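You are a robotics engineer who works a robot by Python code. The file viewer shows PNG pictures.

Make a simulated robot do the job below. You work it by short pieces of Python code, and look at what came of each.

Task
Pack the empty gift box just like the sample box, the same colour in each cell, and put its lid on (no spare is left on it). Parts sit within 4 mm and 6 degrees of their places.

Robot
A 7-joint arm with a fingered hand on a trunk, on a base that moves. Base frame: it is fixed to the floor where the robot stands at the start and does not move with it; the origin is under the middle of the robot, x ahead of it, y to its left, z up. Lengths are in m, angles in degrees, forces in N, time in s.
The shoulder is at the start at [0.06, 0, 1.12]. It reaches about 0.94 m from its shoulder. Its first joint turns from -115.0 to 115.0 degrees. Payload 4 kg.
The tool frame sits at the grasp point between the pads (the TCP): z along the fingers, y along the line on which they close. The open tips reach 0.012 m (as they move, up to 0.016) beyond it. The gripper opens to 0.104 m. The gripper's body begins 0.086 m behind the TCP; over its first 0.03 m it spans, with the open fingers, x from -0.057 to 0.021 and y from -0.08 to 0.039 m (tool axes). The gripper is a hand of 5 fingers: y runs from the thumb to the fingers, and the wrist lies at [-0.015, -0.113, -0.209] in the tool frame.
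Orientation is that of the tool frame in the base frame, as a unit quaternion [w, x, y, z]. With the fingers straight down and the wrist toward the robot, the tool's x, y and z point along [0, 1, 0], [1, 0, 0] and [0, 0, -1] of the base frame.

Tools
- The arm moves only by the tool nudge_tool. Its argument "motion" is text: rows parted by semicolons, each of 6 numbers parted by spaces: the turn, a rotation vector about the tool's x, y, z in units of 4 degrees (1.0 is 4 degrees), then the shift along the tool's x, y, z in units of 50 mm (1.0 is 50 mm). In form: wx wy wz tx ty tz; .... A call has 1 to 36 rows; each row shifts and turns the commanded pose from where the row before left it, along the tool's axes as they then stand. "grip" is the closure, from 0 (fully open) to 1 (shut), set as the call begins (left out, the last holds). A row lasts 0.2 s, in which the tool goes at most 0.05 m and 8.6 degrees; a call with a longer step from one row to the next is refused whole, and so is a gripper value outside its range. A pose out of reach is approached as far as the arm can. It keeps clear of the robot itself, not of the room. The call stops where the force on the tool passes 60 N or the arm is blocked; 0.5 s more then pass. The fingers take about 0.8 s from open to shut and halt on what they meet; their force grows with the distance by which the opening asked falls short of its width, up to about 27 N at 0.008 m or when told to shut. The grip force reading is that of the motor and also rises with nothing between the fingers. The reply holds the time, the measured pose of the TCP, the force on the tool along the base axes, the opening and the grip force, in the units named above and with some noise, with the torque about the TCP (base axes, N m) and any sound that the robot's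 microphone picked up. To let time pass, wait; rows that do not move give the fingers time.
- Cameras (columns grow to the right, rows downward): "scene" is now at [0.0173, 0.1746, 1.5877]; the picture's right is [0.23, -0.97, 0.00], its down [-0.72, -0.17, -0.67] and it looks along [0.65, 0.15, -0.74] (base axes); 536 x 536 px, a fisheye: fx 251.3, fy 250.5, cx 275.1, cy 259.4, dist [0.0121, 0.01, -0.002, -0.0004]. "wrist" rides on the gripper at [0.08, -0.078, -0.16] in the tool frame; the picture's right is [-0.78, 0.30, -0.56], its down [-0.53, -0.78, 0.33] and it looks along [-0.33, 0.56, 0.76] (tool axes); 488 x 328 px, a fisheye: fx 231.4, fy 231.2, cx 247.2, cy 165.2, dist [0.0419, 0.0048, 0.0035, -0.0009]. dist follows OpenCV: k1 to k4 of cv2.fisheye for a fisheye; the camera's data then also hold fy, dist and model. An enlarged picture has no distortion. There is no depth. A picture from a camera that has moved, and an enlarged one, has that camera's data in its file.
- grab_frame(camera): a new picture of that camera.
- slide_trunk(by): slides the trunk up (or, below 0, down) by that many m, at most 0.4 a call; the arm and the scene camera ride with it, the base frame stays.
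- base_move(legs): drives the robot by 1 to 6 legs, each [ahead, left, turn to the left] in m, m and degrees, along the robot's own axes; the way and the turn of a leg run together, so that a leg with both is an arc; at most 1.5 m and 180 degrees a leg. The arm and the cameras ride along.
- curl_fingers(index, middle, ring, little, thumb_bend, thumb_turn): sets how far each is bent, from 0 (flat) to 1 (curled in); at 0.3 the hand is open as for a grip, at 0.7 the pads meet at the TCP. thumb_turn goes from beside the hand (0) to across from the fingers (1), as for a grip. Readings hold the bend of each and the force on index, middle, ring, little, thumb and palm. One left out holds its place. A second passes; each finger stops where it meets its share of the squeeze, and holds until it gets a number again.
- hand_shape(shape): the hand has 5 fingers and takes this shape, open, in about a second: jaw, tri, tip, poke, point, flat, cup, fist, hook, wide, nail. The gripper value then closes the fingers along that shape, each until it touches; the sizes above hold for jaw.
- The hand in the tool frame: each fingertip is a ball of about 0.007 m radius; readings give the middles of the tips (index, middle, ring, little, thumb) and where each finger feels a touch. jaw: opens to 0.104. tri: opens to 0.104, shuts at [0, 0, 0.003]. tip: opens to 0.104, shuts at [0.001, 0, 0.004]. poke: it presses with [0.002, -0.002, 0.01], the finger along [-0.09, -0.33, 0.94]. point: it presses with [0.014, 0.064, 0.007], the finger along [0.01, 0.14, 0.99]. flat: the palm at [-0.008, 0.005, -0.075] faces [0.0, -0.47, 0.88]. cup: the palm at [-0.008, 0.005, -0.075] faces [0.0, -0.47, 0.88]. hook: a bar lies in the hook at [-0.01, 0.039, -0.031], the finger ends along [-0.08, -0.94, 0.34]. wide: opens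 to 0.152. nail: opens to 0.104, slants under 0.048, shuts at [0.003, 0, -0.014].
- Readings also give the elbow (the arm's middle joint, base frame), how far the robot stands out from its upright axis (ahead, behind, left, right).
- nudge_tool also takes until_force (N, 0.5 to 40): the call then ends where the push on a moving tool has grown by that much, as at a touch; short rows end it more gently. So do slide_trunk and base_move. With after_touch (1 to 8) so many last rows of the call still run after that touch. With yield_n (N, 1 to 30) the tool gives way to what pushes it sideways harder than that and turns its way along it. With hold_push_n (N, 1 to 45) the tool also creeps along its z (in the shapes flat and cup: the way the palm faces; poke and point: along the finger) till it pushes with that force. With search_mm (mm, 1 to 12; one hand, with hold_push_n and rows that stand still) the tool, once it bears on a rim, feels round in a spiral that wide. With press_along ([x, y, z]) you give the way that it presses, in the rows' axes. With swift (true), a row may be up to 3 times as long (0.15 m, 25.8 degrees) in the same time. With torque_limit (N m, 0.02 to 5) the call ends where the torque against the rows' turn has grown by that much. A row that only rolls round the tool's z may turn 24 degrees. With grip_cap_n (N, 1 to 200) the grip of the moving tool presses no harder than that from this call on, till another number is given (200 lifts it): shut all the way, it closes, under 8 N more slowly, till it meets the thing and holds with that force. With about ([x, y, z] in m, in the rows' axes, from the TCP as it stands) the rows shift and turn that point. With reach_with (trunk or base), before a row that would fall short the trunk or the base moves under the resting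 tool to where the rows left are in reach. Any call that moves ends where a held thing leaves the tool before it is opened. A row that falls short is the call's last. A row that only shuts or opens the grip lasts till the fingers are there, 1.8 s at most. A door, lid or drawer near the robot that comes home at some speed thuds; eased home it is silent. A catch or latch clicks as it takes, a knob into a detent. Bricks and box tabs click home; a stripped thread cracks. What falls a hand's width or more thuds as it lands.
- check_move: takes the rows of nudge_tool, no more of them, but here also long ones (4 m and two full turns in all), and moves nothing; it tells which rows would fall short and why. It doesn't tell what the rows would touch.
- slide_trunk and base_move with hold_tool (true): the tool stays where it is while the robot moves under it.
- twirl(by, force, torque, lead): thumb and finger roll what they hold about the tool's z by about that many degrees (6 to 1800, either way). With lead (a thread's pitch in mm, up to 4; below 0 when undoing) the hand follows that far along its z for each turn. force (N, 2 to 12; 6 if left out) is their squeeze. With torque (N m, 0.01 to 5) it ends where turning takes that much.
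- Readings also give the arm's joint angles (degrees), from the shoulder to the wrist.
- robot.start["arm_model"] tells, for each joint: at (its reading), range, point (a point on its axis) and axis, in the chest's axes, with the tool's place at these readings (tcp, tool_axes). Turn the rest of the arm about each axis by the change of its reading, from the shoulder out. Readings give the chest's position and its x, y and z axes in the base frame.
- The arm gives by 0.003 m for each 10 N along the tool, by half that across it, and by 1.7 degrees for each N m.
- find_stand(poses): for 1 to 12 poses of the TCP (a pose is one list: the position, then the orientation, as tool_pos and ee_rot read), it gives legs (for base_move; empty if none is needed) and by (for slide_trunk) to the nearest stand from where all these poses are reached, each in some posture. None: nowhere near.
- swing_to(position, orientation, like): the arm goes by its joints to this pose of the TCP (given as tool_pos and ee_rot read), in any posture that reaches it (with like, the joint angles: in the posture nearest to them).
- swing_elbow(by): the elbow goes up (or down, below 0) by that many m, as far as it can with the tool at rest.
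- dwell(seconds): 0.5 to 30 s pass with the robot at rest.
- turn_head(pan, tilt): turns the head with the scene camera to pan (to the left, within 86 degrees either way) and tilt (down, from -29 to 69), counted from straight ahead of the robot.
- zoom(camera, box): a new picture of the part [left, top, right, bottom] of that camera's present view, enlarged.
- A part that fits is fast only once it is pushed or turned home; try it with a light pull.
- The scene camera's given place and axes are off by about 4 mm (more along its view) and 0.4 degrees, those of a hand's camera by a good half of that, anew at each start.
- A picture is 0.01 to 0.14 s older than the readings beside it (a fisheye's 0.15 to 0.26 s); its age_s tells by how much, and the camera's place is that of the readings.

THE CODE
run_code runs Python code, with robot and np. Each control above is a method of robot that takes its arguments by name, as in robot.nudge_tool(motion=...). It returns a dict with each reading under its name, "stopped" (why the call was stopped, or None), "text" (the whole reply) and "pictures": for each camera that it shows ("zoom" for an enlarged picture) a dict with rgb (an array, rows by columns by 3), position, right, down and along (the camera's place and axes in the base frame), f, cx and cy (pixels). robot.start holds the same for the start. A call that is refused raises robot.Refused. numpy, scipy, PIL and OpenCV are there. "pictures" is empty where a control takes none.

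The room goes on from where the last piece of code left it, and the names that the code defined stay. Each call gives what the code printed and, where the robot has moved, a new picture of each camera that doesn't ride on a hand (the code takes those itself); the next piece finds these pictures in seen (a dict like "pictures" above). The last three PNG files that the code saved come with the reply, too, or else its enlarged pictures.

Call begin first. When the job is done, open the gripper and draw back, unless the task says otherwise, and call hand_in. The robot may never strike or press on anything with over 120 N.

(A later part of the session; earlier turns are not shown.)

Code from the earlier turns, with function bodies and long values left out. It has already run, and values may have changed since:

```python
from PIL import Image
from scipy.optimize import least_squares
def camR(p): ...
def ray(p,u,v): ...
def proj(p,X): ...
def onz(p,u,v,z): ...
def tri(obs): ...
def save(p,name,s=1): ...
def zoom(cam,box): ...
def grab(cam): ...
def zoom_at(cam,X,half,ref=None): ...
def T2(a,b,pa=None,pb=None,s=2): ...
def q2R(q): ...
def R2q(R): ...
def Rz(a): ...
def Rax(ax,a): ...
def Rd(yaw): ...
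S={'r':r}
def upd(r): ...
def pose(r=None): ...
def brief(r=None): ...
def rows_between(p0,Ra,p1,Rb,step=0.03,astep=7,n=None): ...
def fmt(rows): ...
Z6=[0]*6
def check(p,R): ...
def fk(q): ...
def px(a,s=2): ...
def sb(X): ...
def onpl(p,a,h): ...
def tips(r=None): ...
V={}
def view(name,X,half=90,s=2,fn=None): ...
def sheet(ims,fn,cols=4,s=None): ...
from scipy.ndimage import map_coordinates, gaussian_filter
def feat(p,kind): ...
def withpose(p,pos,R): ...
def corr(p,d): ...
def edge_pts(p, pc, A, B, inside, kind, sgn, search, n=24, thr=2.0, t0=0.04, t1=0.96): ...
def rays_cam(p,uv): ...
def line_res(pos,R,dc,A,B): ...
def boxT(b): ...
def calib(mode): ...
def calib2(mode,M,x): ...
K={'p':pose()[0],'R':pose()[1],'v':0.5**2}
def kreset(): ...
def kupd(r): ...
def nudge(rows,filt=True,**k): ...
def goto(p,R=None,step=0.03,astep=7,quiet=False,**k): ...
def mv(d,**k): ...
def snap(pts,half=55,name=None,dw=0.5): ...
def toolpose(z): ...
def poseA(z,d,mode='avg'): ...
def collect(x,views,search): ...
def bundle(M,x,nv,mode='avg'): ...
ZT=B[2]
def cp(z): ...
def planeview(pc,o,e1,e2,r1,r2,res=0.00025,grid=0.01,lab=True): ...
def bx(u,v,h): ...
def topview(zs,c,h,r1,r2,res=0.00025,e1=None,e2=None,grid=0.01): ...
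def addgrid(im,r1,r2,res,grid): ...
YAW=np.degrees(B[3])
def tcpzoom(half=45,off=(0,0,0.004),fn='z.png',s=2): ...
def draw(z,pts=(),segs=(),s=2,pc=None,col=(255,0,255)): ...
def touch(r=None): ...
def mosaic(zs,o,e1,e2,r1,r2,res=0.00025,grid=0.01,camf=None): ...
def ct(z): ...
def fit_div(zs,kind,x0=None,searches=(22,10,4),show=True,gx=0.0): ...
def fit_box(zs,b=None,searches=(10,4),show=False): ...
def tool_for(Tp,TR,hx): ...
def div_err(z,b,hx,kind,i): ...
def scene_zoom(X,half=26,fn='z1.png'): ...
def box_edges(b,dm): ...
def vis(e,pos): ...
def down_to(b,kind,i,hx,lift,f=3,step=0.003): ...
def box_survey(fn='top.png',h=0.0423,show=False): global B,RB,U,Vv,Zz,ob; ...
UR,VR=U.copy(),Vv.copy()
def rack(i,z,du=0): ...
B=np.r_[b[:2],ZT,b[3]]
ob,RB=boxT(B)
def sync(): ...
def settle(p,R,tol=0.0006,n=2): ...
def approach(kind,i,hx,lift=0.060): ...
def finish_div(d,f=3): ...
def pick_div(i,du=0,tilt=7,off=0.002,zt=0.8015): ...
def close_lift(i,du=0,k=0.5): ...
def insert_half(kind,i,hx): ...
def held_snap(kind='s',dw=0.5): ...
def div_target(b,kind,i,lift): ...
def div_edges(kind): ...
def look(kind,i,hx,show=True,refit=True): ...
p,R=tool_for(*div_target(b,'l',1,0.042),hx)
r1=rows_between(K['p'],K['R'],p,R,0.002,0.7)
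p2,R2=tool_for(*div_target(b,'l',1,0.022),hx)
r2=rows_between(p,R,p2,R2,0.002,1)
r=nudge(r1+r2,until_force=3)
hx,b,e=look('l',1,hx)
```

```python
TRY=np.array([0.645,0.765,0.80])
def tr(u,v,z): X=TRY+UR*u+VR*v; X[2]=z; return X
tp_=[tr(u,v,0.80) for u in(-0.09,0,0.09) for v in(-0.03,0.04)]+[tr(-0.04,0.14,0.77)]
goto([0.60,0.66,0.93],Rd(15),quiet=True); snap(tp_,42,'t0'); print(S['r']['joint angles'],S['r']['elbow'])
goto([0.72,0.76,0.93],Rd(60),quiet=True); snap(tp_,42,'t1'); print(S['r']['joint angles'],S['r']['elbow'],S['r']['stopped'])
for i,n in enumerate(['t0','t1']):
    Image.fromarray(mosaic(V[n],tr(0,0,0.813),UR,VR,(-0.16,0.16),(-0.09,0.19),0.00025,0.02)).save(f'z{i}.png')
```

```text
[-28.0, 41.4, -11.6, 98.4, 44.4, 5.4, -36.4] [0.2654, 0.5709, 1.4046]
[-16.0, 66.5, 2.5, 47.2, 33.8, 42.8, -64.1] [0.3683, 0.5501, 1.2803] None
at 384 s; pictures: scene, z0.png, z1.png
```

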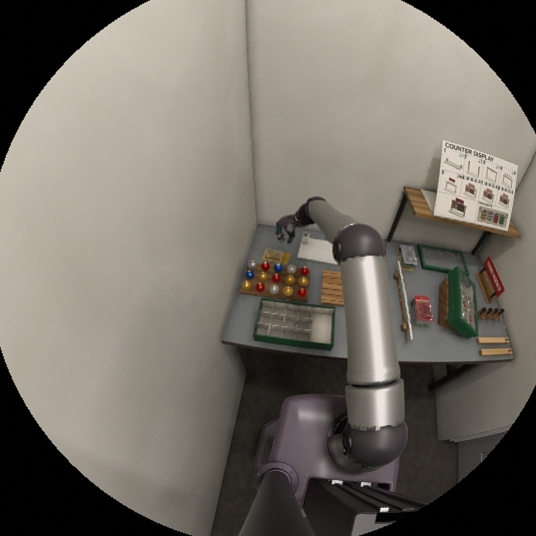

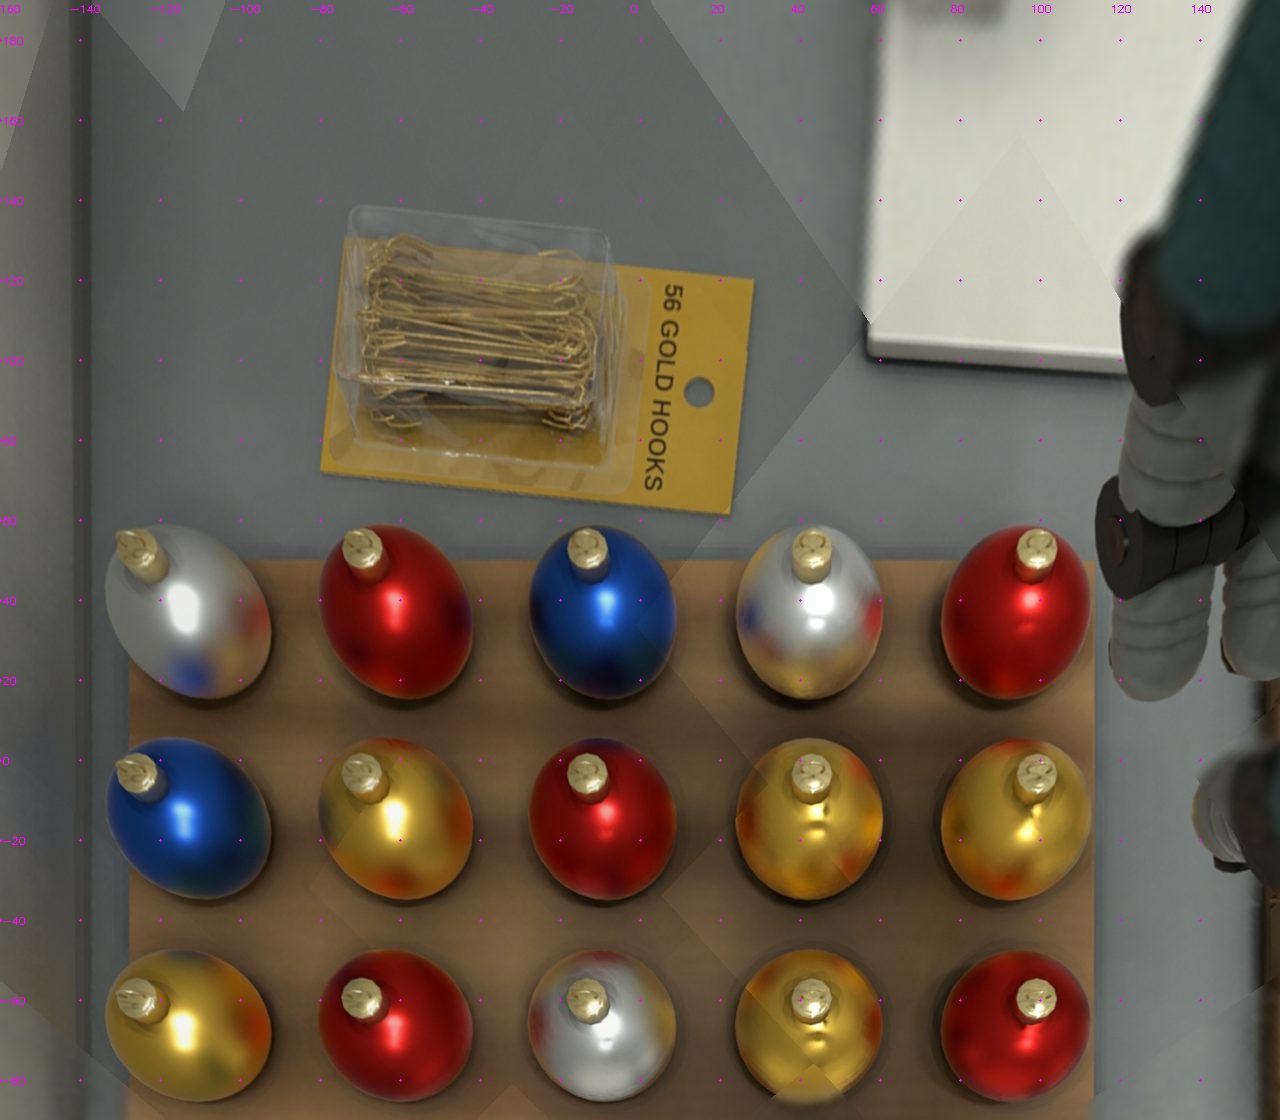

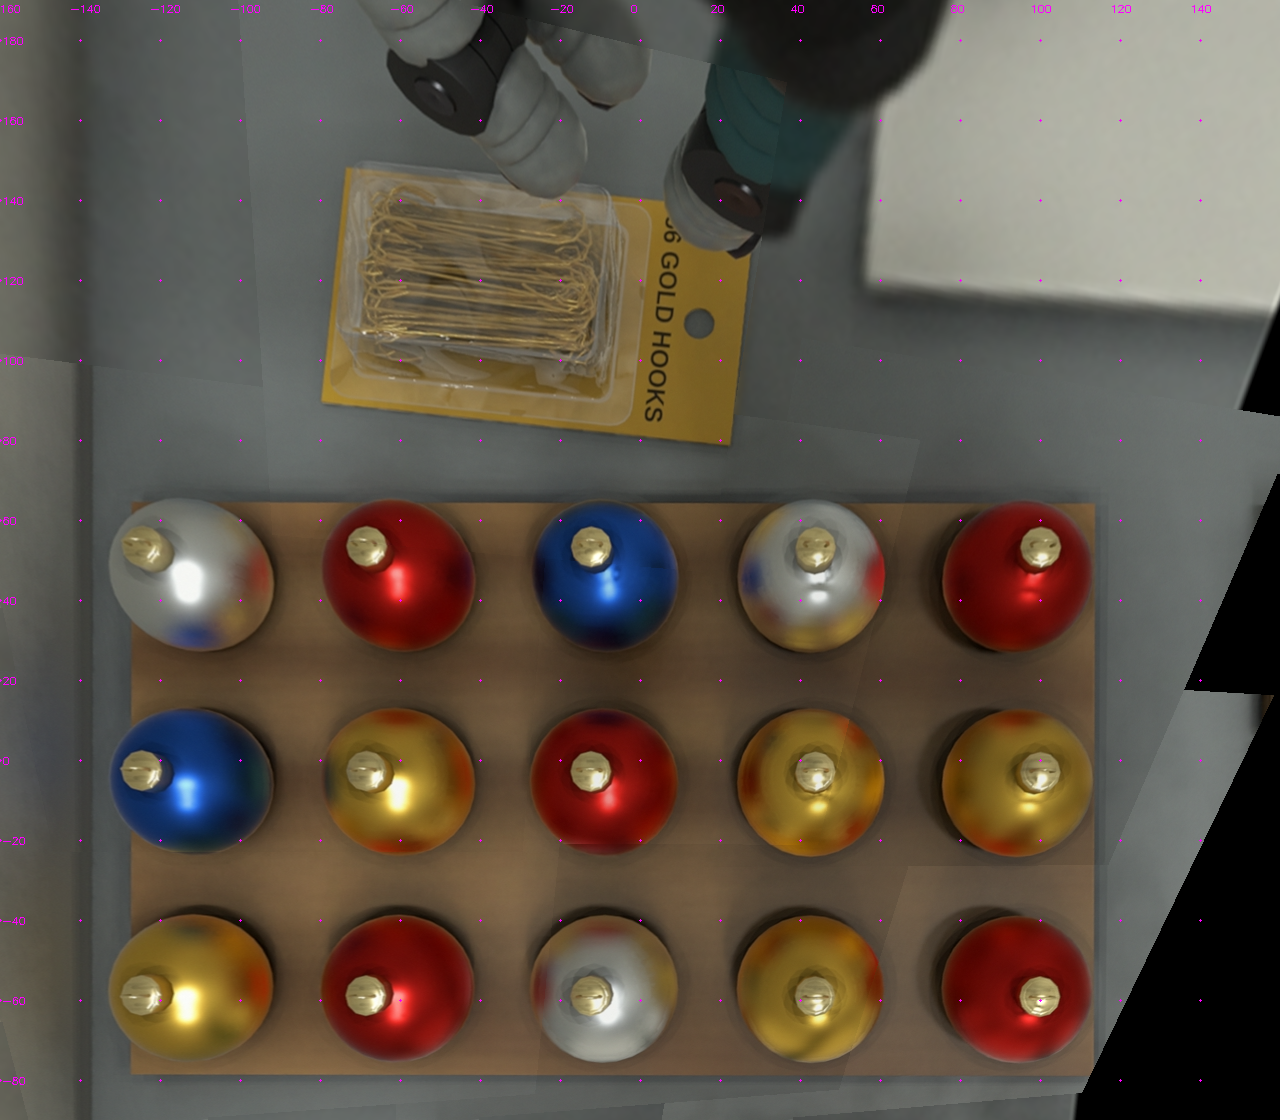

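```python
goto([0.50,0.66,0.96],Rd(94),quiet=True)
# lean the hand so that its side faces the scene camera
sc=grab('scene'); d=np.array(sc['position'])-K['p']; d/=np.linalg.norm(d); print(d)
Rs=Rax([0,1,0],35)@Rd(92)
goto([0.45,0.65,1.0],Rs,quiet=True); brief()
def side(fn=None):
    nudge([Z6]*2); sc=grab('scene'); z=zoom_at('scene',K['p']+K['R']@np.array([0,-0.01,-0.045]),42,sc)
    tp,tR=pose()
    return addgrid(planeview(z,tp+tR@np.array([0.004,0,0]),-tR[:,1],-tR[:,2],(-0.09,0.09),(-0.02,0.12),0.00025,0),(-0.09,0.09),(-0.02,0.12),0.00025,0.01)
ims=[]
upd(robot.hand_shape(shape='tip'))
for g in (0.25,0.5,0.89):
    nudge([Z6]*4,grip=g); tips(); ims.append(side())
upd(robot.hand_shape(shape='nail')); nudge([Z6]*4,grip=0.89); tips(); ims.append(side())
sheet(ims,'s.png',cols=2)
```

```text
[-0.5951 -0.0304  0.8031]
t388 p [0.4505 0.6487 0.9995] yaw 91.5 z [-0.574  0.004 -0.819] F [0.2, 0.0, -0.8] T [0.0, -0.01, -0.01] w 0.0105 gf 0.1 ff [0.0, 0.0, 0.0, 0.1, 0.1, 0.0] stop None
tip w 0.0794 bend [0.39, 0.93, 0.95, 0.96, 0.4, 0.99] 
 [[ 0.      0.0457  0.0039]
 [-0.0097 -0.0043 -0.0468]
 [-0.0249 -0.0067 -0.055 ]
 [-0.0359 -0.0074 -0.0611]
 [ 0.     -0.0468  0.0033]]
tip w 0.0516 bend [0.49, 0.93, 0.95, 0.96, 0.51, 1.0] 
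 [[-0.0005  0.0329  0.0034]
 [-0.0097 -0.0043 -0.0468]
 [-0.0249 -0.0067 -0.055 ]
 [-0.0371 -0.0077 -0.062 ]
 [-0.0003 -0.0343  0.0024]]
tip w 0.0115 bend [0.65, 0.93, 0.95, 0.96, 0.66, 1.0] 
 [[ 0.001   0.0114  0.003 ]
 [-0.0097 -0.0043 -0.0468]
 [-0.0249 -0.0067 -0.055 ]
 [-0.0367 -0.0085 -0.0628]
 [-0.0001 -0.0136  0.0033]]
nail w 0.0121 bend [0.73, 0.93, 0.95, 0.96, 0.5, 1.0] 
 [[ 0.0024  0.0131 -0.0137]
 [-0.0097 -0.0043 -0.0468]
 [-0.0249 -0.0067 -0.055 ]
 [-0.0367 -0.0085 -0.0628]
 [ 0.0021 -0.0136 -0.0153]]
at 399 s; pictures: scene, s.png
```

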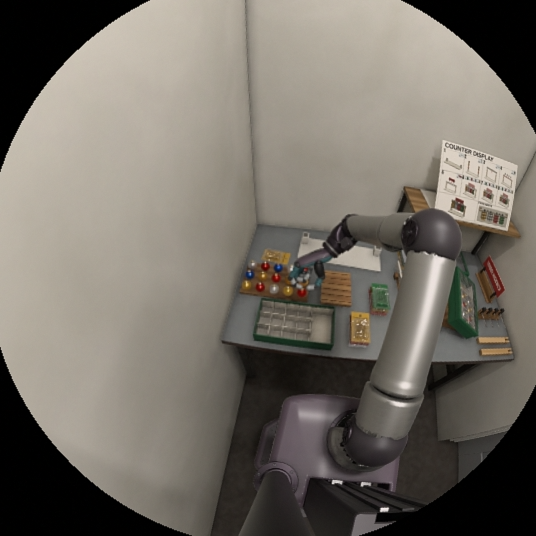

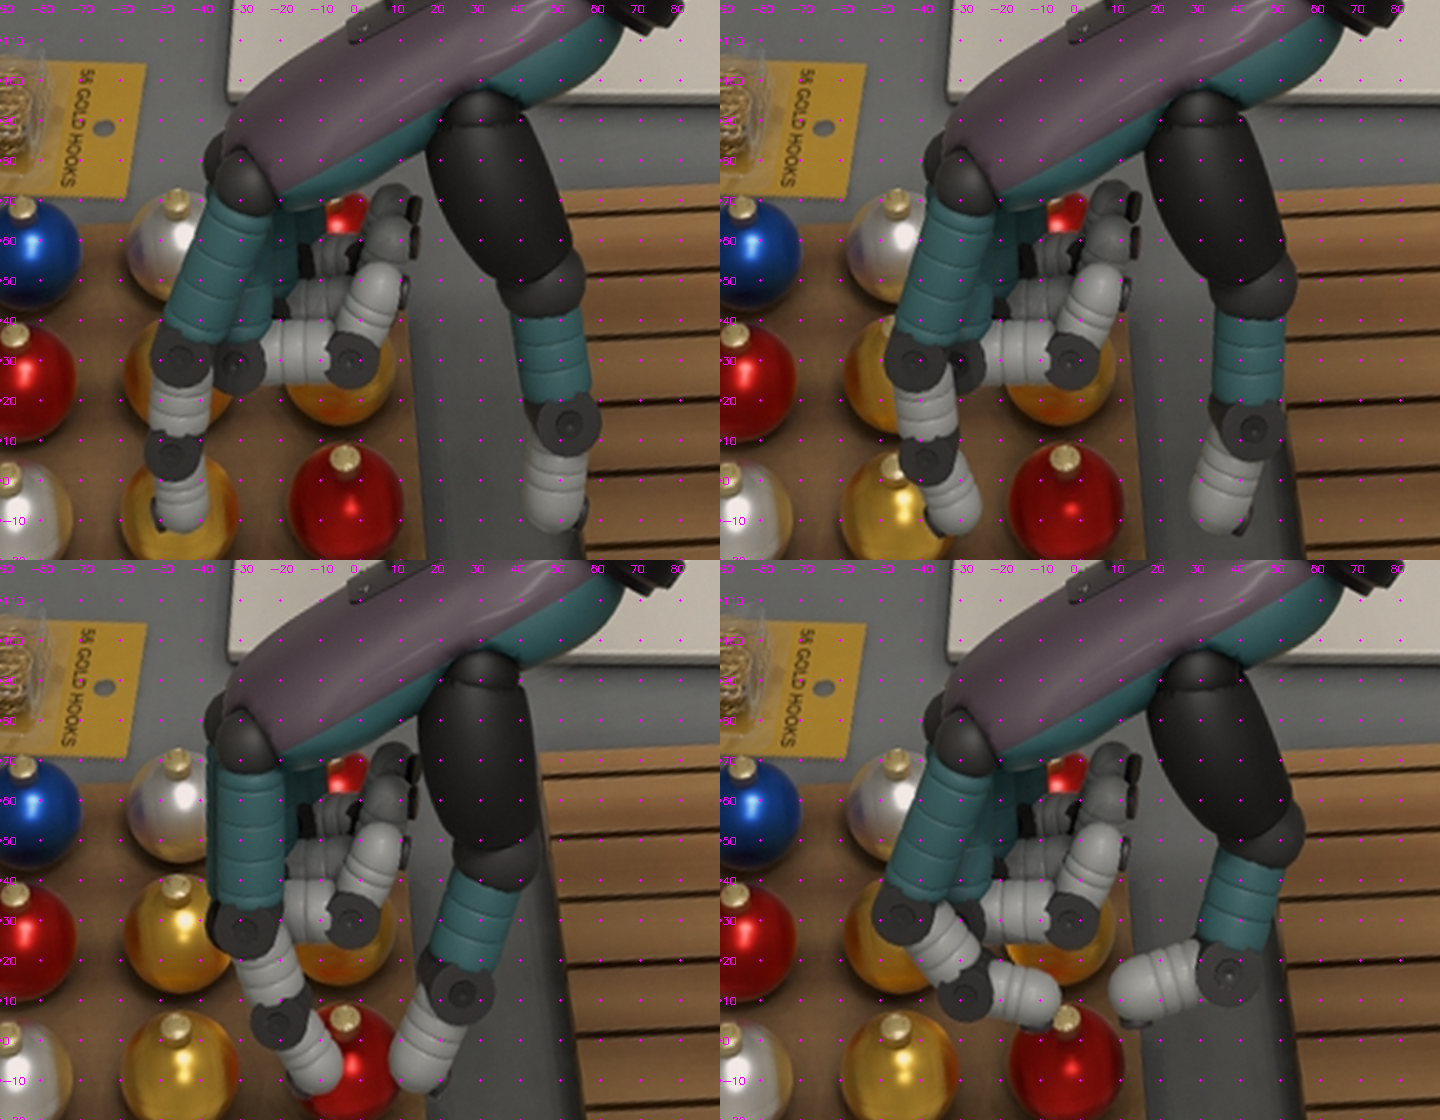

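```python
upd(robot.hand_shape(shape='tip')); nudge([Z6]*3,grip=0.8)
def ball_edges(z,pc,Cn,r,search=8,n=60,thr=6):
    pos=np.array(pc['position']); a=Cn-pos; D=np.linalg.norm(a); a/=D
    e1=np.cross(a,[0.3,0.5,0.2]); e1/=np.linalg.norm(e1); e2=np.cross(a,e1); al=np.arcsin(r/D)
    if '_g' not in z: z['_g']=gaussian_filter(z['rgb'].astype(float),(0.7,0.7,0))
    f=z['_g']; H,W=f.shape[:2]; out=[]; s=np.arange(-search,search+.01,0.5)
    for ph in np.linspace(0,2*np.pi,n,endpoint=False):
        rad=np.cos(ph)*e1+np.sin(ph)*e2
        u=proj(pc,pos+(a*np.cos(al)+rad*np.sin(al))*D)[0]; u2=proj(pc,pos+(a*np.cos(al+.002)+rad*np.sin(al+.002))*D)[0]; nn=(u2-u)/np.linalg.norm(u2-u)
        if not(search+2<u[0]<W-search-3 and search+2<u[1]<H-search-3): continue
        pr=np.array([map_coordinates(f[...,c],[u[1]+s*nn[1],u[0]+s*nn[0]],order=1) for c in range(3)])
        g=np.linalg.norm(np.gradient(pr,0.5,axis=1),axis=0); j=int(np.argmax(g))
        if 0<j<len(s)-1 and g[j]>thr: out.append(u+s[j]*nn)
    return np.array(out).reshape(-1,2)
def fit_ball(zs,C0,r=0.02,fixz=False,fixr=True,searches=(14,6,3),camf=None,sz=0.0003):
    x=np.r_[C0,r]; camf=camf or cp; x0=x.copy()
    for se in searches:
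        M=[]
        for z in zs:
            pc=camf(z); uv=ball_edges(z,pc,x[:3],x[3],se)
            if len(uv)>3: M.append((np.array(pc['position']),rays_cam(z,uv)@camR(pc).T))
        if not M: return x,0,9
        def res(x):
            e=np.concatenate([np.linalg.norm(np.cross(d,x[:3]-p),axis=1)-x[3] for p,d in M])*1000/0.2
            e=np.sign(e)*np.sqrt(np.log1p(e*e))
            return np.r_[e,(x[3]-r)/(1e-6 if fixr else 0.01),(x[2]-x0[2])/(1e-6 if fixz else 0.01),(x[:2]-x0[:2])/0.01]
        s=least_squares(res,x,x_scale=0.001); x=s.x
    return x,len(s.fun),np.median(abs(s.fun))
BU=[-0.1246,-0.0687,-0.0126,0.0434,0.0994]; BV=[-0.0593,-0.0033,0.0527]
BALL={}
for j in range(3):
    for i in range(5):
        x,n,m=fit_ball(V['t0']+V['t1'],tr(BU[i],BV[j],0.787),fixr=False); BALL[i,j]=x[:3]
        print(i,j,((x[:3]-TRY)@UR*1000).round(1),((x[:3]-TRY)@VR*1000).round(1),x[2:].round(4),n,round(m,2))
for n in('t0','t1'):
    pc=cp(V[n][0]); c=np.array(pc['position']); k=(c[2]-ZT)/(c[2]-0.813)
    for ue in(-0.137,-0.142): print(n,(c-TRY)@UR+(ue-(c-TRY)@UR)*k)
```

```text
0 0 -126.4 -58.9 [0.7843 0.0202] 89 0.47
1 0 -69.7 -58.8 [0.7843 0.02  ] 168 0.72
2 0 -13.6 -59.1 [0.7864 0.02  ] 110 0.41
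3 0 43.5 -59.0 [0.7866 0.0199] 152 0.57
4 0 99.3 -59.2 [0.786  0.0199] 114 0.74
0 1 -125.2 -2.3 [0.7857 0.0199] 172 0.49
1 1 -69.5 -2.2 [0.7844 0.0201] 248 0.5
2 1 -13.5 -2.8 [0.786 0.02 ] 235 0.7
3 1 43.7 -2.6 [0.7859 0.02  ] 304 0.45
4 1 100.1 -2.8 [0.7862 0.02  ] 212 0.55
0 2 -126.8 54.2 [0.7856 0.0201] 145 0.21
1 2 -69.9 53.9 [0.7859 0.02  ] 233 0.75
2 2 -13.4 53.1 [0.7869 0.0199] 221 0.51
3 2 43.0 53.8 [0.7861 0.0201] 183 0.52
4 2 99.0 53.1 [0.7869 0.0198] 144 0.72
t0 -0.16868870296409103
t0 -0.17461238733309284
t1 -0.16785396444161943
t1 -0.1737810763268701
at 402 s; pictures: scene
```

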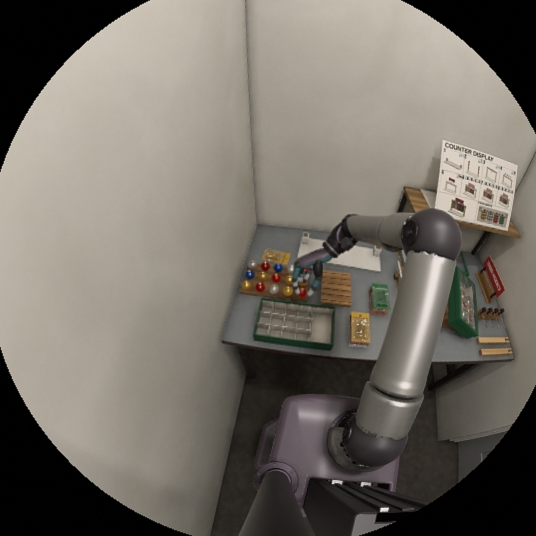

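```python
ZB=0.7862
def ballpos(i,j): return tr(-0.1256+0.0562*i,-0.059+0.0562*j,ZB)
def ball_in_view(Cn,half=40):
    o=snap([Cn],half); x,n,m=fit_ball(o,Cn,fixz=True,searches=(16,7,3)); K['p'],K['R']=[a.copy() for a in toolpose(o[0])]; K['v']=0.1
    return x[:3],o,n,m
def circ(pc,Cn,r):
    pos=np.array(pc['position']); a=Cn-pos; D=np.linalg.norm(a); a/=D
    e1=np.cross(a,[0.3,0.5,0.2]); e1/=np.linalg.norm(e1); e2=np.cross(a,e1); al=np.arcsin(r/D)
    P_=[pos+(a*np.cos(al)+(np.cos(ph)*e1+np.sin(ph)*e2)*np.sin(al))*D for ph in np.linspace(0,2*np.pi,37)]
    return list(zip(P_[:-1],P_[1:]))
TIP=np.array([0.0002,-0.0004,0.0033]); HG=0.0250
def reach_cap(i,j,R):
    Cn=ballpos(i,j); tgt=lambda C,h: C+[0,0,HG+h]-R@TIP
    if K['p'][2]<0.87: mv([0,0,0.88-K['p'][2]],quiet=True)
    goto(tgt(Cn,0.065),R,quiet=True); goto(tgt(Cn,0.014),R,step=0.012,quiet=True)
    C1,o,n,m=ball_in_view(Cn); print('ball d',((C1-Cn)*1000).round(1),n,round(m,2),'tool err',((K['p']-tgt(C1,0.014))*1000).round(1))
    if np.linalg.norm(C1-Cn)>0.004: print('odd fit'); return o,None
    r=goto(tgt(C1,0.0),R,step=0.003,until_force=2.5,quiet=True)
    for k in range(3):
        C1,o,n,m=ball_in_view(C1); e=tgt(C1,0)-K['p']; print('err tool axes',(R.T@e*1000).round(1),n,round(m,2))
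        if abs((R.T@e)[0])<0.0007 and abs((R.T@e)[1])<0.001 and abs(e[2])<0.0009: break
        if k<2: nudge([[0,0,0,*(K['R'].T@e/0.05)]],filt=False)
    touch(); return o,C1
R49=Rd(YAW+45)
o,C1=reach_cap(4,0,R49); tips(); Image.fromarray(draw(o[0],[C1+[0,0,0.0278]],circ(cp(o[0]),C1,0.02))).save('z0.png')
```

```text
ball d [0.7 0.3 0. ] 53 0.4 tool err [-0.9  0.2 -0.9]
err tool axes [ 0.4 -0.2  1.4] 52 0.6
err tool axes [ 0.8 -0.2 -1.2] 55 0.57
err tool axes [-0.3 -0.2  0.1] 57 0.58
touch None ff [0.0, 0.0, 0.1, 0.0, 0.0, 0.0] F [-0.37, 0.27, 0.12] w 0.0212 p [0.5925, 0.6618, 0.8148]
tip w 0.0212 bend [0.62, 0.93, 0.95, 0.96, 0.62, 1.0] 
 [[ 0.0013  0.0172  0.0037]
 [-0.0097 -0.0043 -0.0468]
 [-0.0253 -0.0085 -0.055 ]
 [-0.0367 -0.0085 -0.0628]
 [ 0.     -0.0189  0.0031]]
at 411 s; pictures: scene, z0.png
```

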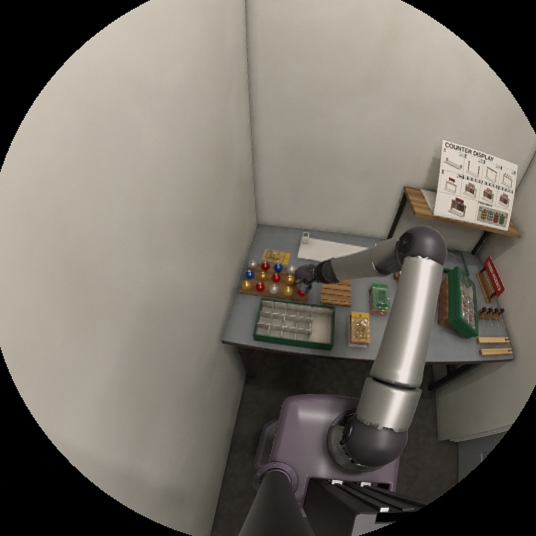

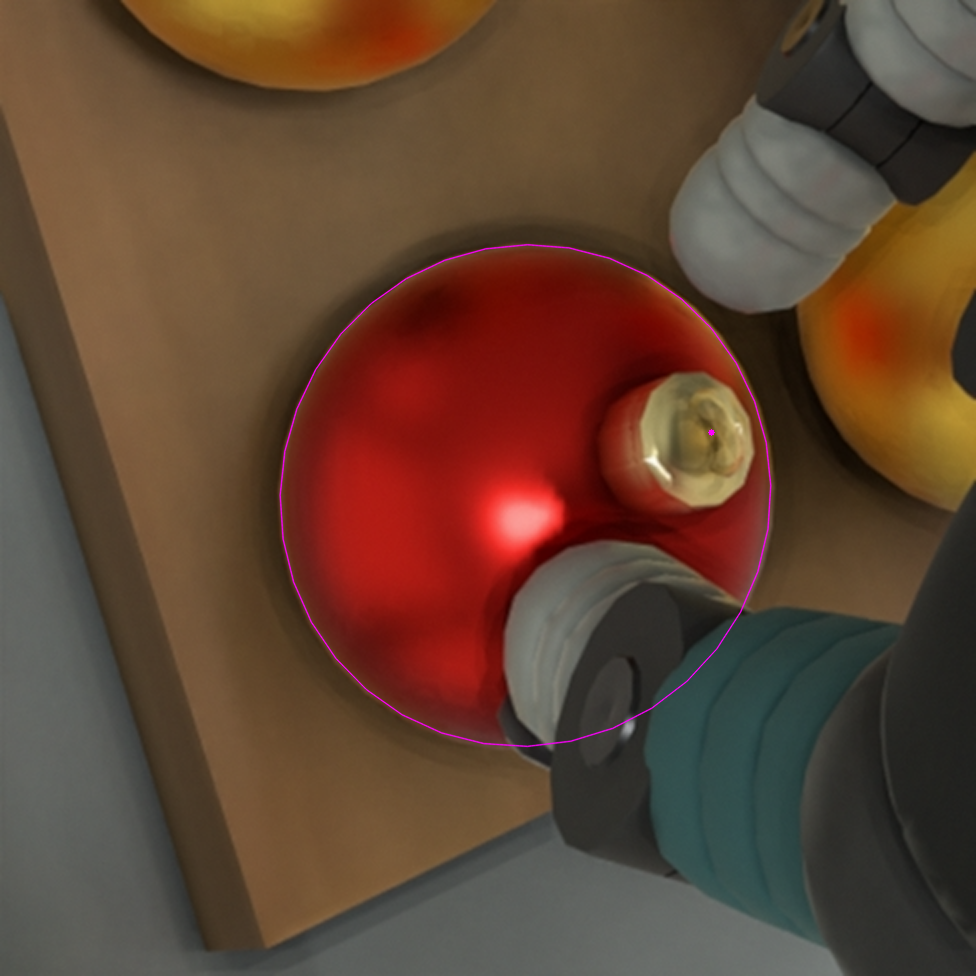

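```python
HG=0.0235
nudge([[0,0,0,0,0,0.0015/0.05],Z6,Z6],filt=False); touch()
nudge([Z6]*6,grip=1.0,grip_cap_n=5); touch(); tips()
a=tcpzoom(40,off=(0,0,0.02),fn=None)
r=mv([0,0,0.012],step=0.003,quiet=True); nudge([Z6]*2); touch()
b_=tcpzoom(40,off=(0,0,0.02),fn=None)
def ball_in_hand(z,x0=(0,0,0.027)):
    x,n,m=fit_ball([z],np.array(x0,float),searches=(20,8,3),camf=ct); print('ball in hand',(x[:3]*1000).round(1),n,round(m,2)); return x[:3]
ba=ball_in_hand(a); bb=ball_in_hand(b_)
sheet([draw(a,[],circ(ct(a),ba,0.02),pc=ct(a),s=1.5),draw(b_,[],circ(ct(b_),bb,0.02),pc=ct(b_),s=1.5)],'s.png',cols=2)
```

```text
touch None ff [0.0, 0.1, 0.0, 0.1, 0.1, 0.1] F [-0.05, 0.25, 0.08] w 0.0212 p [0.594, 0.6631, 0.8127]
touch [[0.0006, 0.0092, 0.0081], None, None, None, [-0.0001, -0.0103, 0.0097]] ff [2.3, 0.0, 0.0, 0.1, 4.0, 0.0] F [-0.57, -0.61, 2.36] w 0.0143 p [0.5934, 0.662, 0.8142]
tip w 0.0143 bend [0.67, 0.99, 1.0, 1.0, 0.65, 1.0] 
 [[ 0.0005  0.0122  0.0025]
 [-0.0078 -0.0021 -0.0558]
 [-0.0245 -0.0063 -0.0631]
 [-0.0364 -0.0074 -0.069 ]
 [ 0.0002 -0.0117  0.0025]]
STOPPED stopped in row 5: the held thing left the tool; the commanded pose is now the measured one
t415 p [0.5936 0.6627 0.8248] yaw 48.5 z [-0.002  0.001 -1.   ] F [-0.2, 0.9, 1.1] T [-0.01, 0.02, 0.05] w 0.0 gf 3.1 ff [0.0, 0.0, 0.0, 0.1, 1.2, 0.0] stop stopped in row 5: the held thing left the tool; the commanded pose is now the measured one
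touch None ff [0.0, 0.1, 0.0, 0.0, 0.0, 0.1] F [-0.36, -0.09, 0.78] w 0.0 p [0.5936, 0.6625, 0.8247]
ball in hand [ 0.8  0.  26. ] 48 0.11
ball in hand [ 5.2 -5.1 20.7] 25 0.52
at 417 s; pictures: scene, s.png
```

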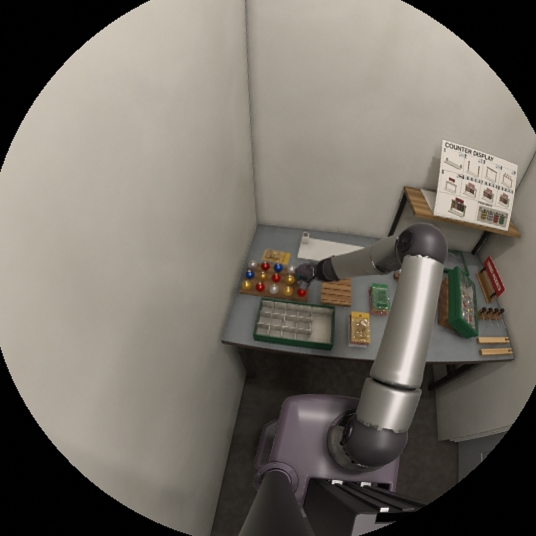

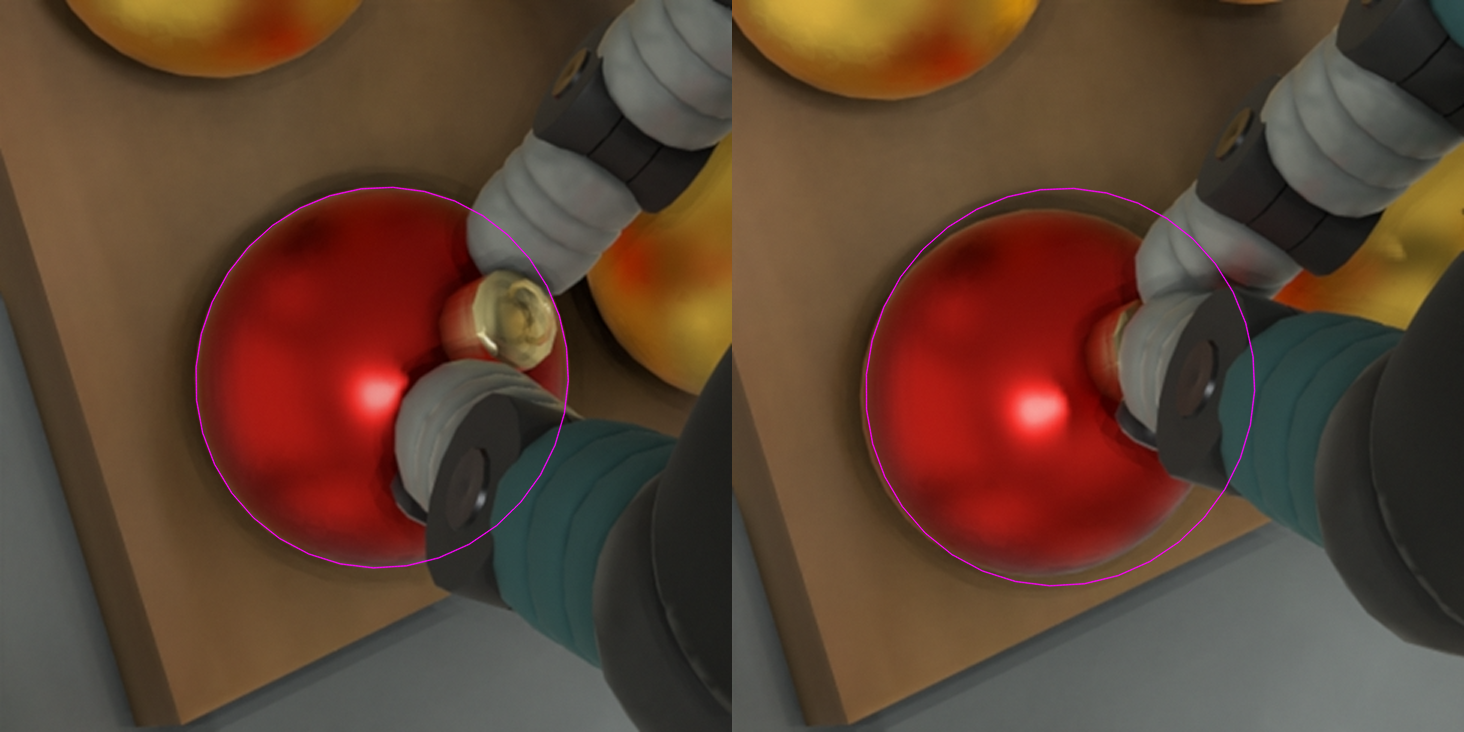

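```python
nudge([Z6]*3,grip=0.83); sync()
HG=0.0254
def center_on(Cn,R):
    tgt=lambda C,h: C+[0,0,HG+h]-R@TIP
    C1,o,n,m=ball_in_view(Cn); r=goto(tgt(C1,0.0),R,step=0.003,until_force=2.5,quiet=True)
    for k in range(4):
        C1,o,n,m=ball_in_view(C1); e=tgt(C1,0)-K['p']; print('err tool axes',(R.T@e*1000).round(1),n,round(m,2))
        if abs((R.T@e)[0])<0.0007 and abs((R.T@e)[1])<0.001 and abs(e[2])<0.0006: break
        if k<3: nudge([[0,0,0,*(0.7*K['R'].T@e/0.05)]],filt=False)
    return o,C1
o,C1=center_on(C1,R49); b0_=ball_in_hand(o[0],(0,0,0.0287))
nudge([Z6]*6,grip=1.0,grip_cap_n=6); touch(); tips()
a=tcpzoom(40,off=(0,0,0.02),fn=None); ba=ball_in_hand(a,(0,0,0.0287))
sheet([draw(o[0],[],circ(ct(o[0]),b0_,0.02),pc=ct(o[0]),s=1.5),draw(a,[],circ(ct(a),ba,0.02),pc=ct(a),s=1.5)],'s.png',cols=2)
```

```text
err tool axes [-0.6 -0.4 -0.4] 54 0.47
ball in hand [ 0.3 -1.6 26.3] 54 0.12
touch [[0.0014, 0.0058, 0.0059], None, None, None, [-0.0009, -0.0064, 0.0057]] ff [5.3, 0.0, 0.0, 0.0, 5.7, 0.0] F [-0.18, -0.35, 1.67] w 0.0074 p [0.5921, 0.6621, 0.8153]
tip w 0.0074 bend [0.68, 0.99, 1.0, 1.0, 0.67, 1.0] 
 [[ 0.0013  0.0099  0.0033]
 [-0.0083 -0.0027 -0.0555]
 [-0.0245 -0.0059 -0.064 ]
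 [-0.0365 -0.0066 -0.0685]
 [ 0.0003 -0.0123  0.0034]]
ball in hand [ 0.2 -1.2 27. ] 46 0.03
at 423 s; pictures: scene, s.png
```

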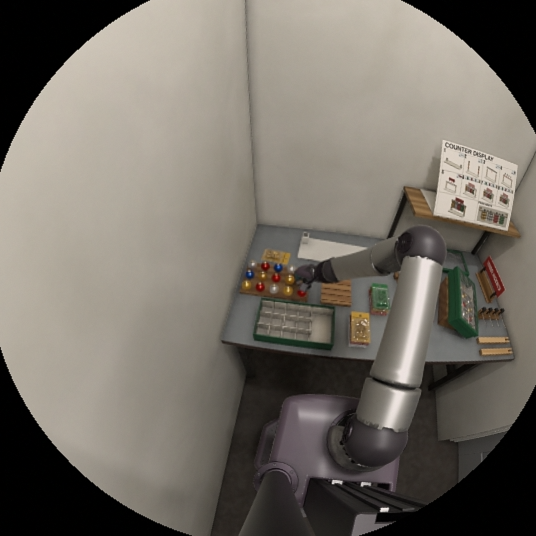

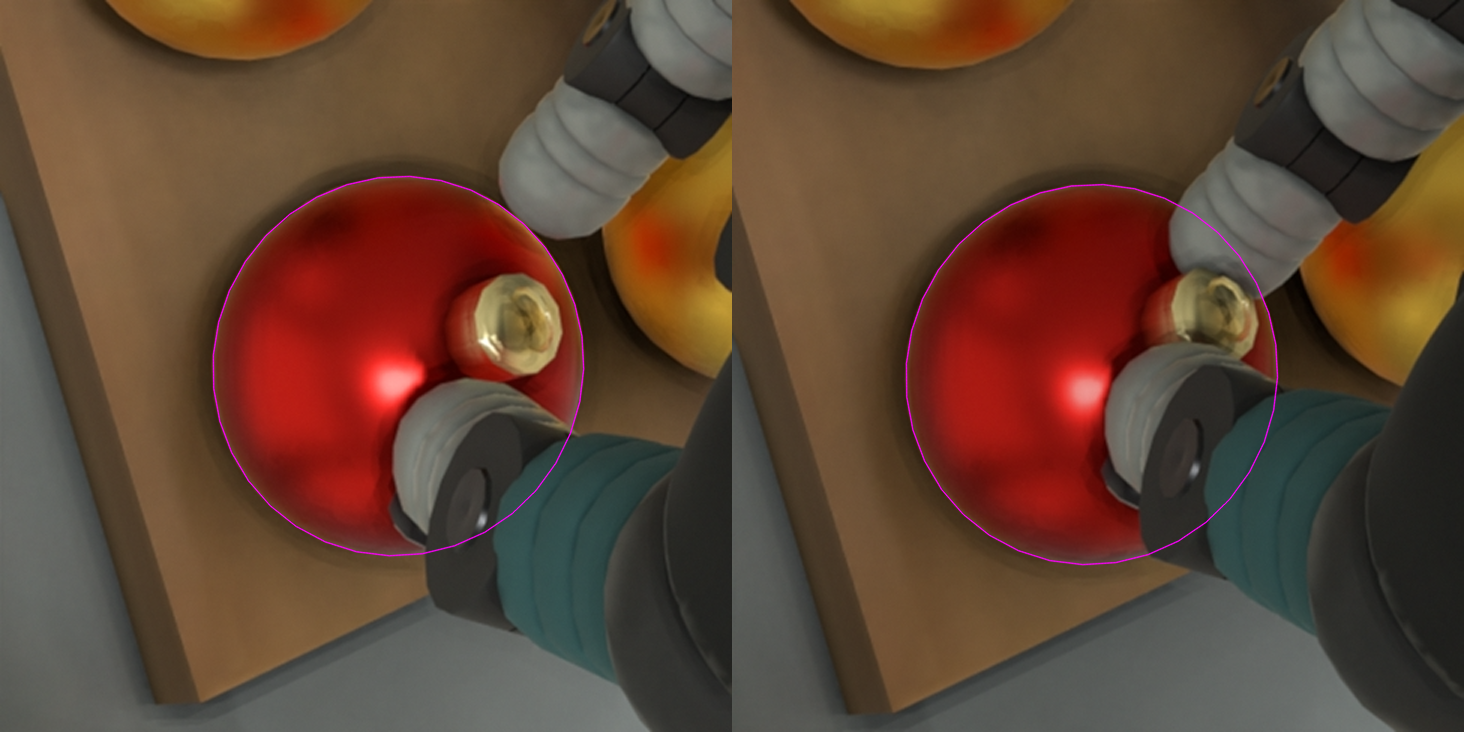

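```python
r=mv([0,0,0.012],step=0.003,quiet=True); nudge([Z6]*3); touch()
b_=tcpzoom(40,off=(0,0,0.02),fn=None); bb=ball_in_hand(b_,ba)
upd(robot.dwell(seconds=3)); touch()
c_=tcpzoom(40,off=(0,0,0.02),fn=None); bc=ball_in_hand(c_,bb)
sheet([draw(b_,[],circ(ct(b_),bb,0.02),pc=ct(b_),s=1.5),draw(c_,[],circ(ct(c_),bc,0.02),pc=ct(c_),s=1.5)],'s.png',cols=2)
```

```text
touch [[0.0017, 0.0054, 0.0051], None, None, None, [-0.0005, -0.0061, 0.0043]] ff [4.8, 0.1, 0.1, 0.0, 4.8, 0.0] F [0.04, 0.12, -0.26] w 0.0069 p [0.594, 0.662, 0.8271]
ball in hand [ 0.2 -0.8 27.5] 42 0.1
touch [[0.0008, 0.0048, 0.0043], None, None, None, [0.0002, -0.0055, 0.0048]] ff [4.8, 0.1, 0.0, 0.0, 4.9, 0.1] F [0.03, -0.06, 0.04] w 0.0069 p [0.594, 0.662, 0.827]
ball in hand [ 0.2 -0.9 27.4] 43 0.06
at 429 s; pictures: scene, s.png
```

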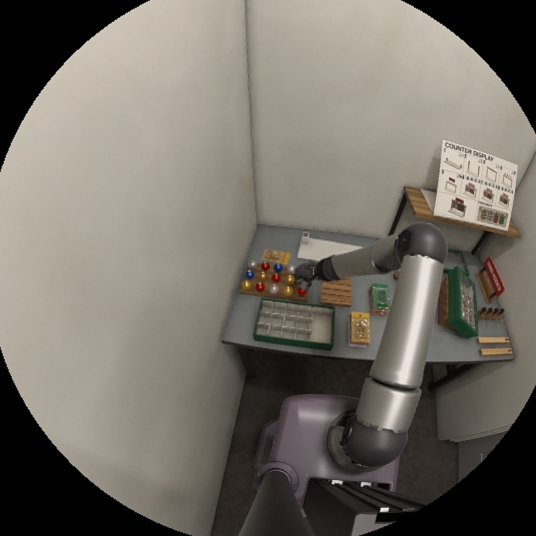

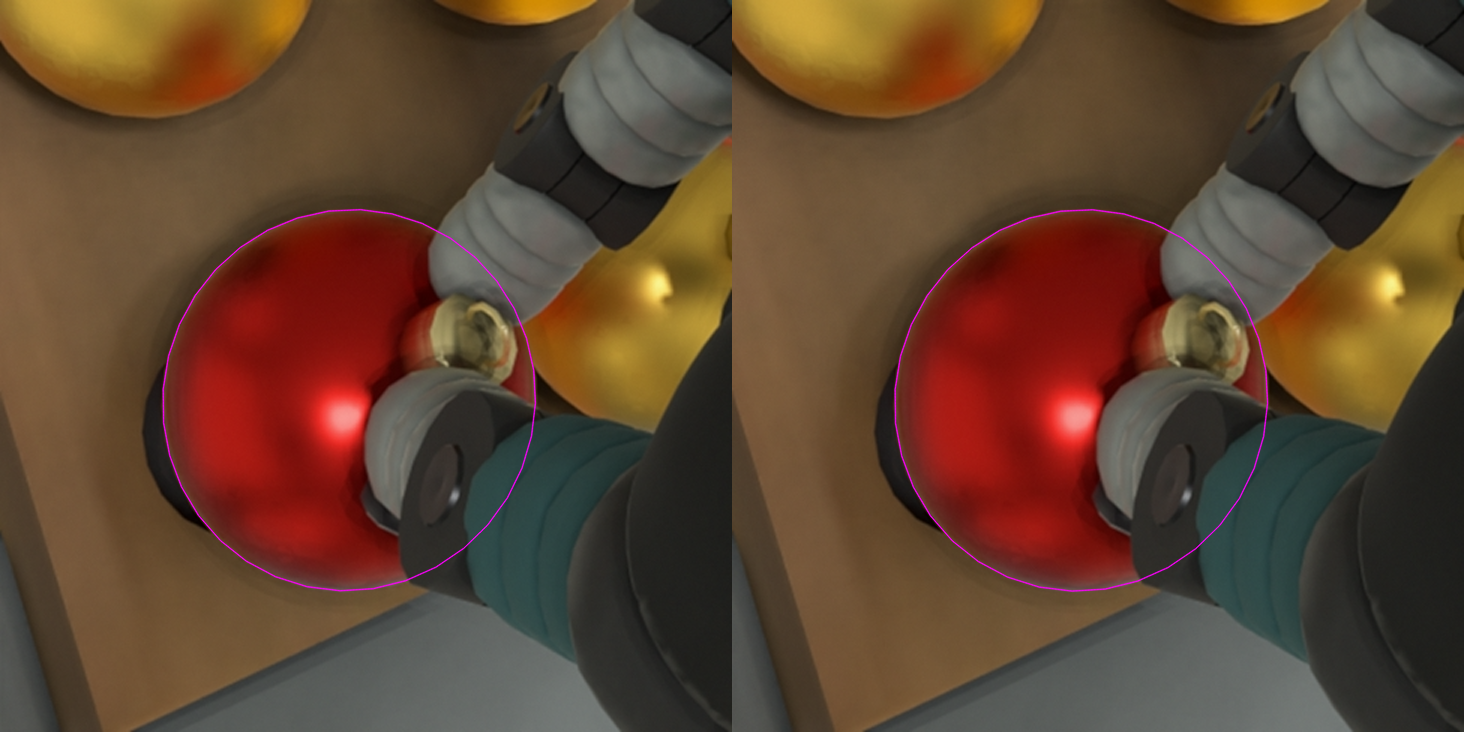

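```python
CU=[-0.1139,-0.0657,-0.0177,0.0302]; CV=[-0.0478,0.0003,0.0483]
def cell(b,c,r,h=0.0223):
    o,Rb=boxT(b); return o+Rb@np.array([CU[c],CV[r],h])
def box_look():
    pts=[bx(-0.11,-0.05,0.05),bx(-0.11,0.06,0.05),bx(0.0,-0.06,0.05),bx(0.0,0.06,0.05),bx(0.11,0.0,0.05)]
    o=snap(pts,62); b=fit_box(o,searches=(10,4)); K['p'],K['R']=[a.copy() for a in toolpose(o[0])]; K['v']=0.1
    return b
def to_cell(c,r,bh,R):
    global B,ob,RB
    mv([0,0,0.880-K['p'][2]],step=0.01,quiet=True)
    X=cell(B,c,r)-R@bh; X[2]=0.880; goto(X,R,step=0.015,astep=3,quiet=True)
    X=cell(B,c,r,0.0223+0.042)-R@bh; goto(X,R,step=0.008,quiet=True); touch()
    if S['r']['gripper_width']<0.004: print('LOST'); return None
    b=box_look(); z=tcpzoom(40,off=(0,0,0.02),fn=None); bh2=ball_in_hand(z,bh)
    if np.linalg.norm(bh2-bh)<0.003: bh=bh2
    else: print('odd ball fit'); save(z,'odd.png',2); return None
    bh=ct(z)['position']+(bh-ct(z)['position'])*1.003
    print('err',(RB.T@(K['p']+K['R']@bh-cell(b,c,r))*1000).round(1))
    X=cell(b,c,r,0.0223+0.036)-R@bh; r1=rows_between(K['p'],K['R'],X,R,0.003,1)
    X2=cell(b,c,r,0.0223+0.006)-R@bh; r2=rows_between(X,R,X2,R,0.004,1)
    rr=nudge(r1+r2,until_force=2.5)
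    if rr['stopped']: print(rr['stopped']); touch(); return None
    b=box_look(); print('err',(RB.T@(K['p']+K['R']@bh-cell(b,c,r))*1000).round(1))
    X=cell(b,c,r,0.0223+0.003)-R@bh; r1=rows_between(K['p'],K['R'],X,R,0.002,1)
    X2=cell(b,c,r,0.0223-0.001)-R@bh; r2=rows_between(X,R,X2,R,0.001,1)
    rr=nudge(r1+r2,until_force=2.0); print(rr['stopped']); nudge([Z6]*3); touch()
    if np.linalg.norm((b-B)[:2])<0.006: B=0.5*(B+np.r_[b[:2],ZT,b[3]]); ob,RB=boxT(B)
    return b
b=to_cell(2,1,bc,R49)
z=tcpzoom(50,off=(0,0,0.02),fn='z0.png')
```

```text
touch [[0.0008, 0.0054, 0.0033], None, None, None, [0.001, -0.0066, 0.0038]] ff [5.2, 0.0, 0.0, 0.0, 5.3, 0.0] F [-0.6, -0.1, 0.2] w 0.009 p [0.4479, 0.6805, 0.8544]
box d [ 1.62 -0.67  0.22] yaw 3.83 med 0.12 n 156 ['il-1', 'ol1', 'os-1', 'os1']
ball in hand [ 0.7 -0.1 27.3] 43 0.05
err [-1.1 -0.2 42.3]
box d [ 1.45 -0.25 -0.17] yaw 3.8 med 0.08 n 116 ['il-1', 'ol1', 'os-1']
err [-0.5 -0.5  4.9]
None
touch [[0.0002, 0.0051, 0.0044], None, None, None, [-0.0004, -0.0055, 0.0047]] ff [4.8, 0.1, 0.0, 0.0, 4.8, 0.1] F [-0.5, -0.11, 0.04] w 0.0071 p [0.4475, 0.6791, 0.8115]
at 442 s; pictures: scene, z0.png
```

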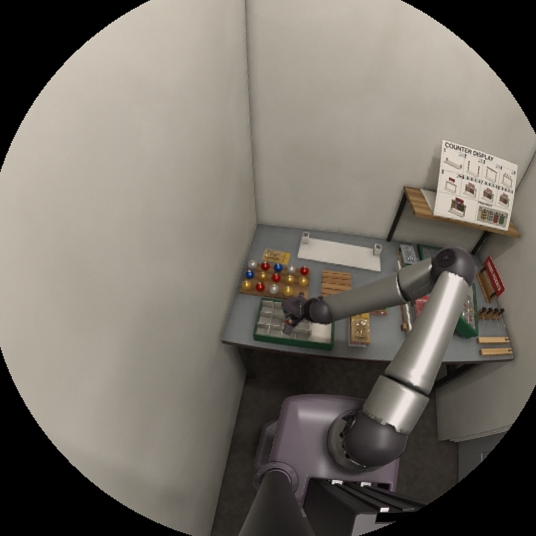

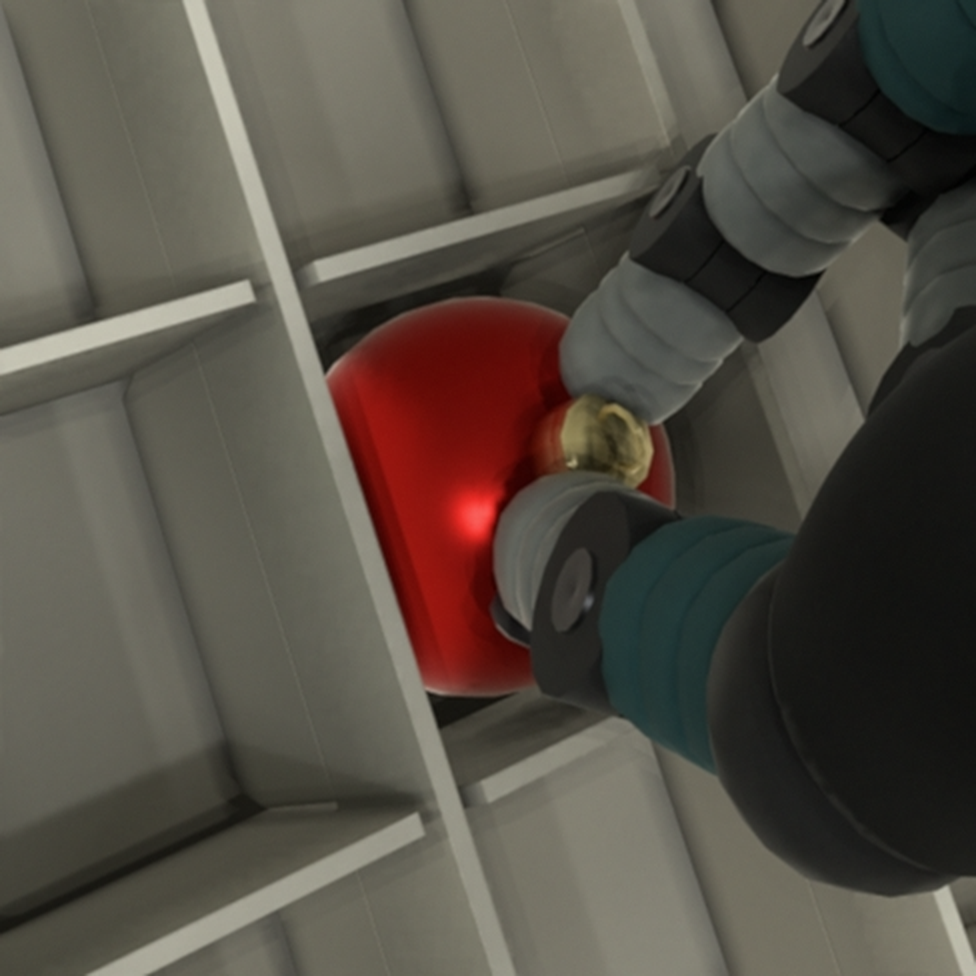

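```python
def feel_down(thr=0.6,n=7,st=0.0006):
    for k in range(n):
        f=S['r'].get('mean force',[0,0,0])[2]
        if f>thr: break
        r=nudge([[0,0,0,*(K['R'].T@np.array([0,0,-st])/0.05)]]+[Z6]*4,filt=False)
    print('steps',k,end=' '); touch(); return S['r'].get('mean force',[0,0,0])[2]>thr
feel_down()
z0=tcpzoom(50,off=(0,0,0.02),fn=None)
nudge([Z6]*4,grip=0.84); touch()
z1=tcpzoom(50,off=(0,0,0.02),fn=None)
upd(robot.dwell(seconds=3))
z2=tcpzoom(50,off=(0,0,0.02),fn=None)
sheet([z0,z1,z2],'s.png',cols=3)
```

```text
steps 2 touch [[0.0012, 0.0048, 0.0048], None, None, None, [-0.0003, -0.0058, 0.0037]] ff [5.3, 0.0, 0.0, 0.0, 5.2, 0.0] F [-0.03, 0.42, 1.32] w 0.0071 p [0.448, 0.6805, 0.8094]
touch None ff [0.0, 0.0, 0.0, 0.0, 0.0, 0.1] F [0.12, 0.04, 0.55] w 0.0158 p [0.4471, 0.6809, 0.8108]
at 450 s; pictures: scene, s.png
```

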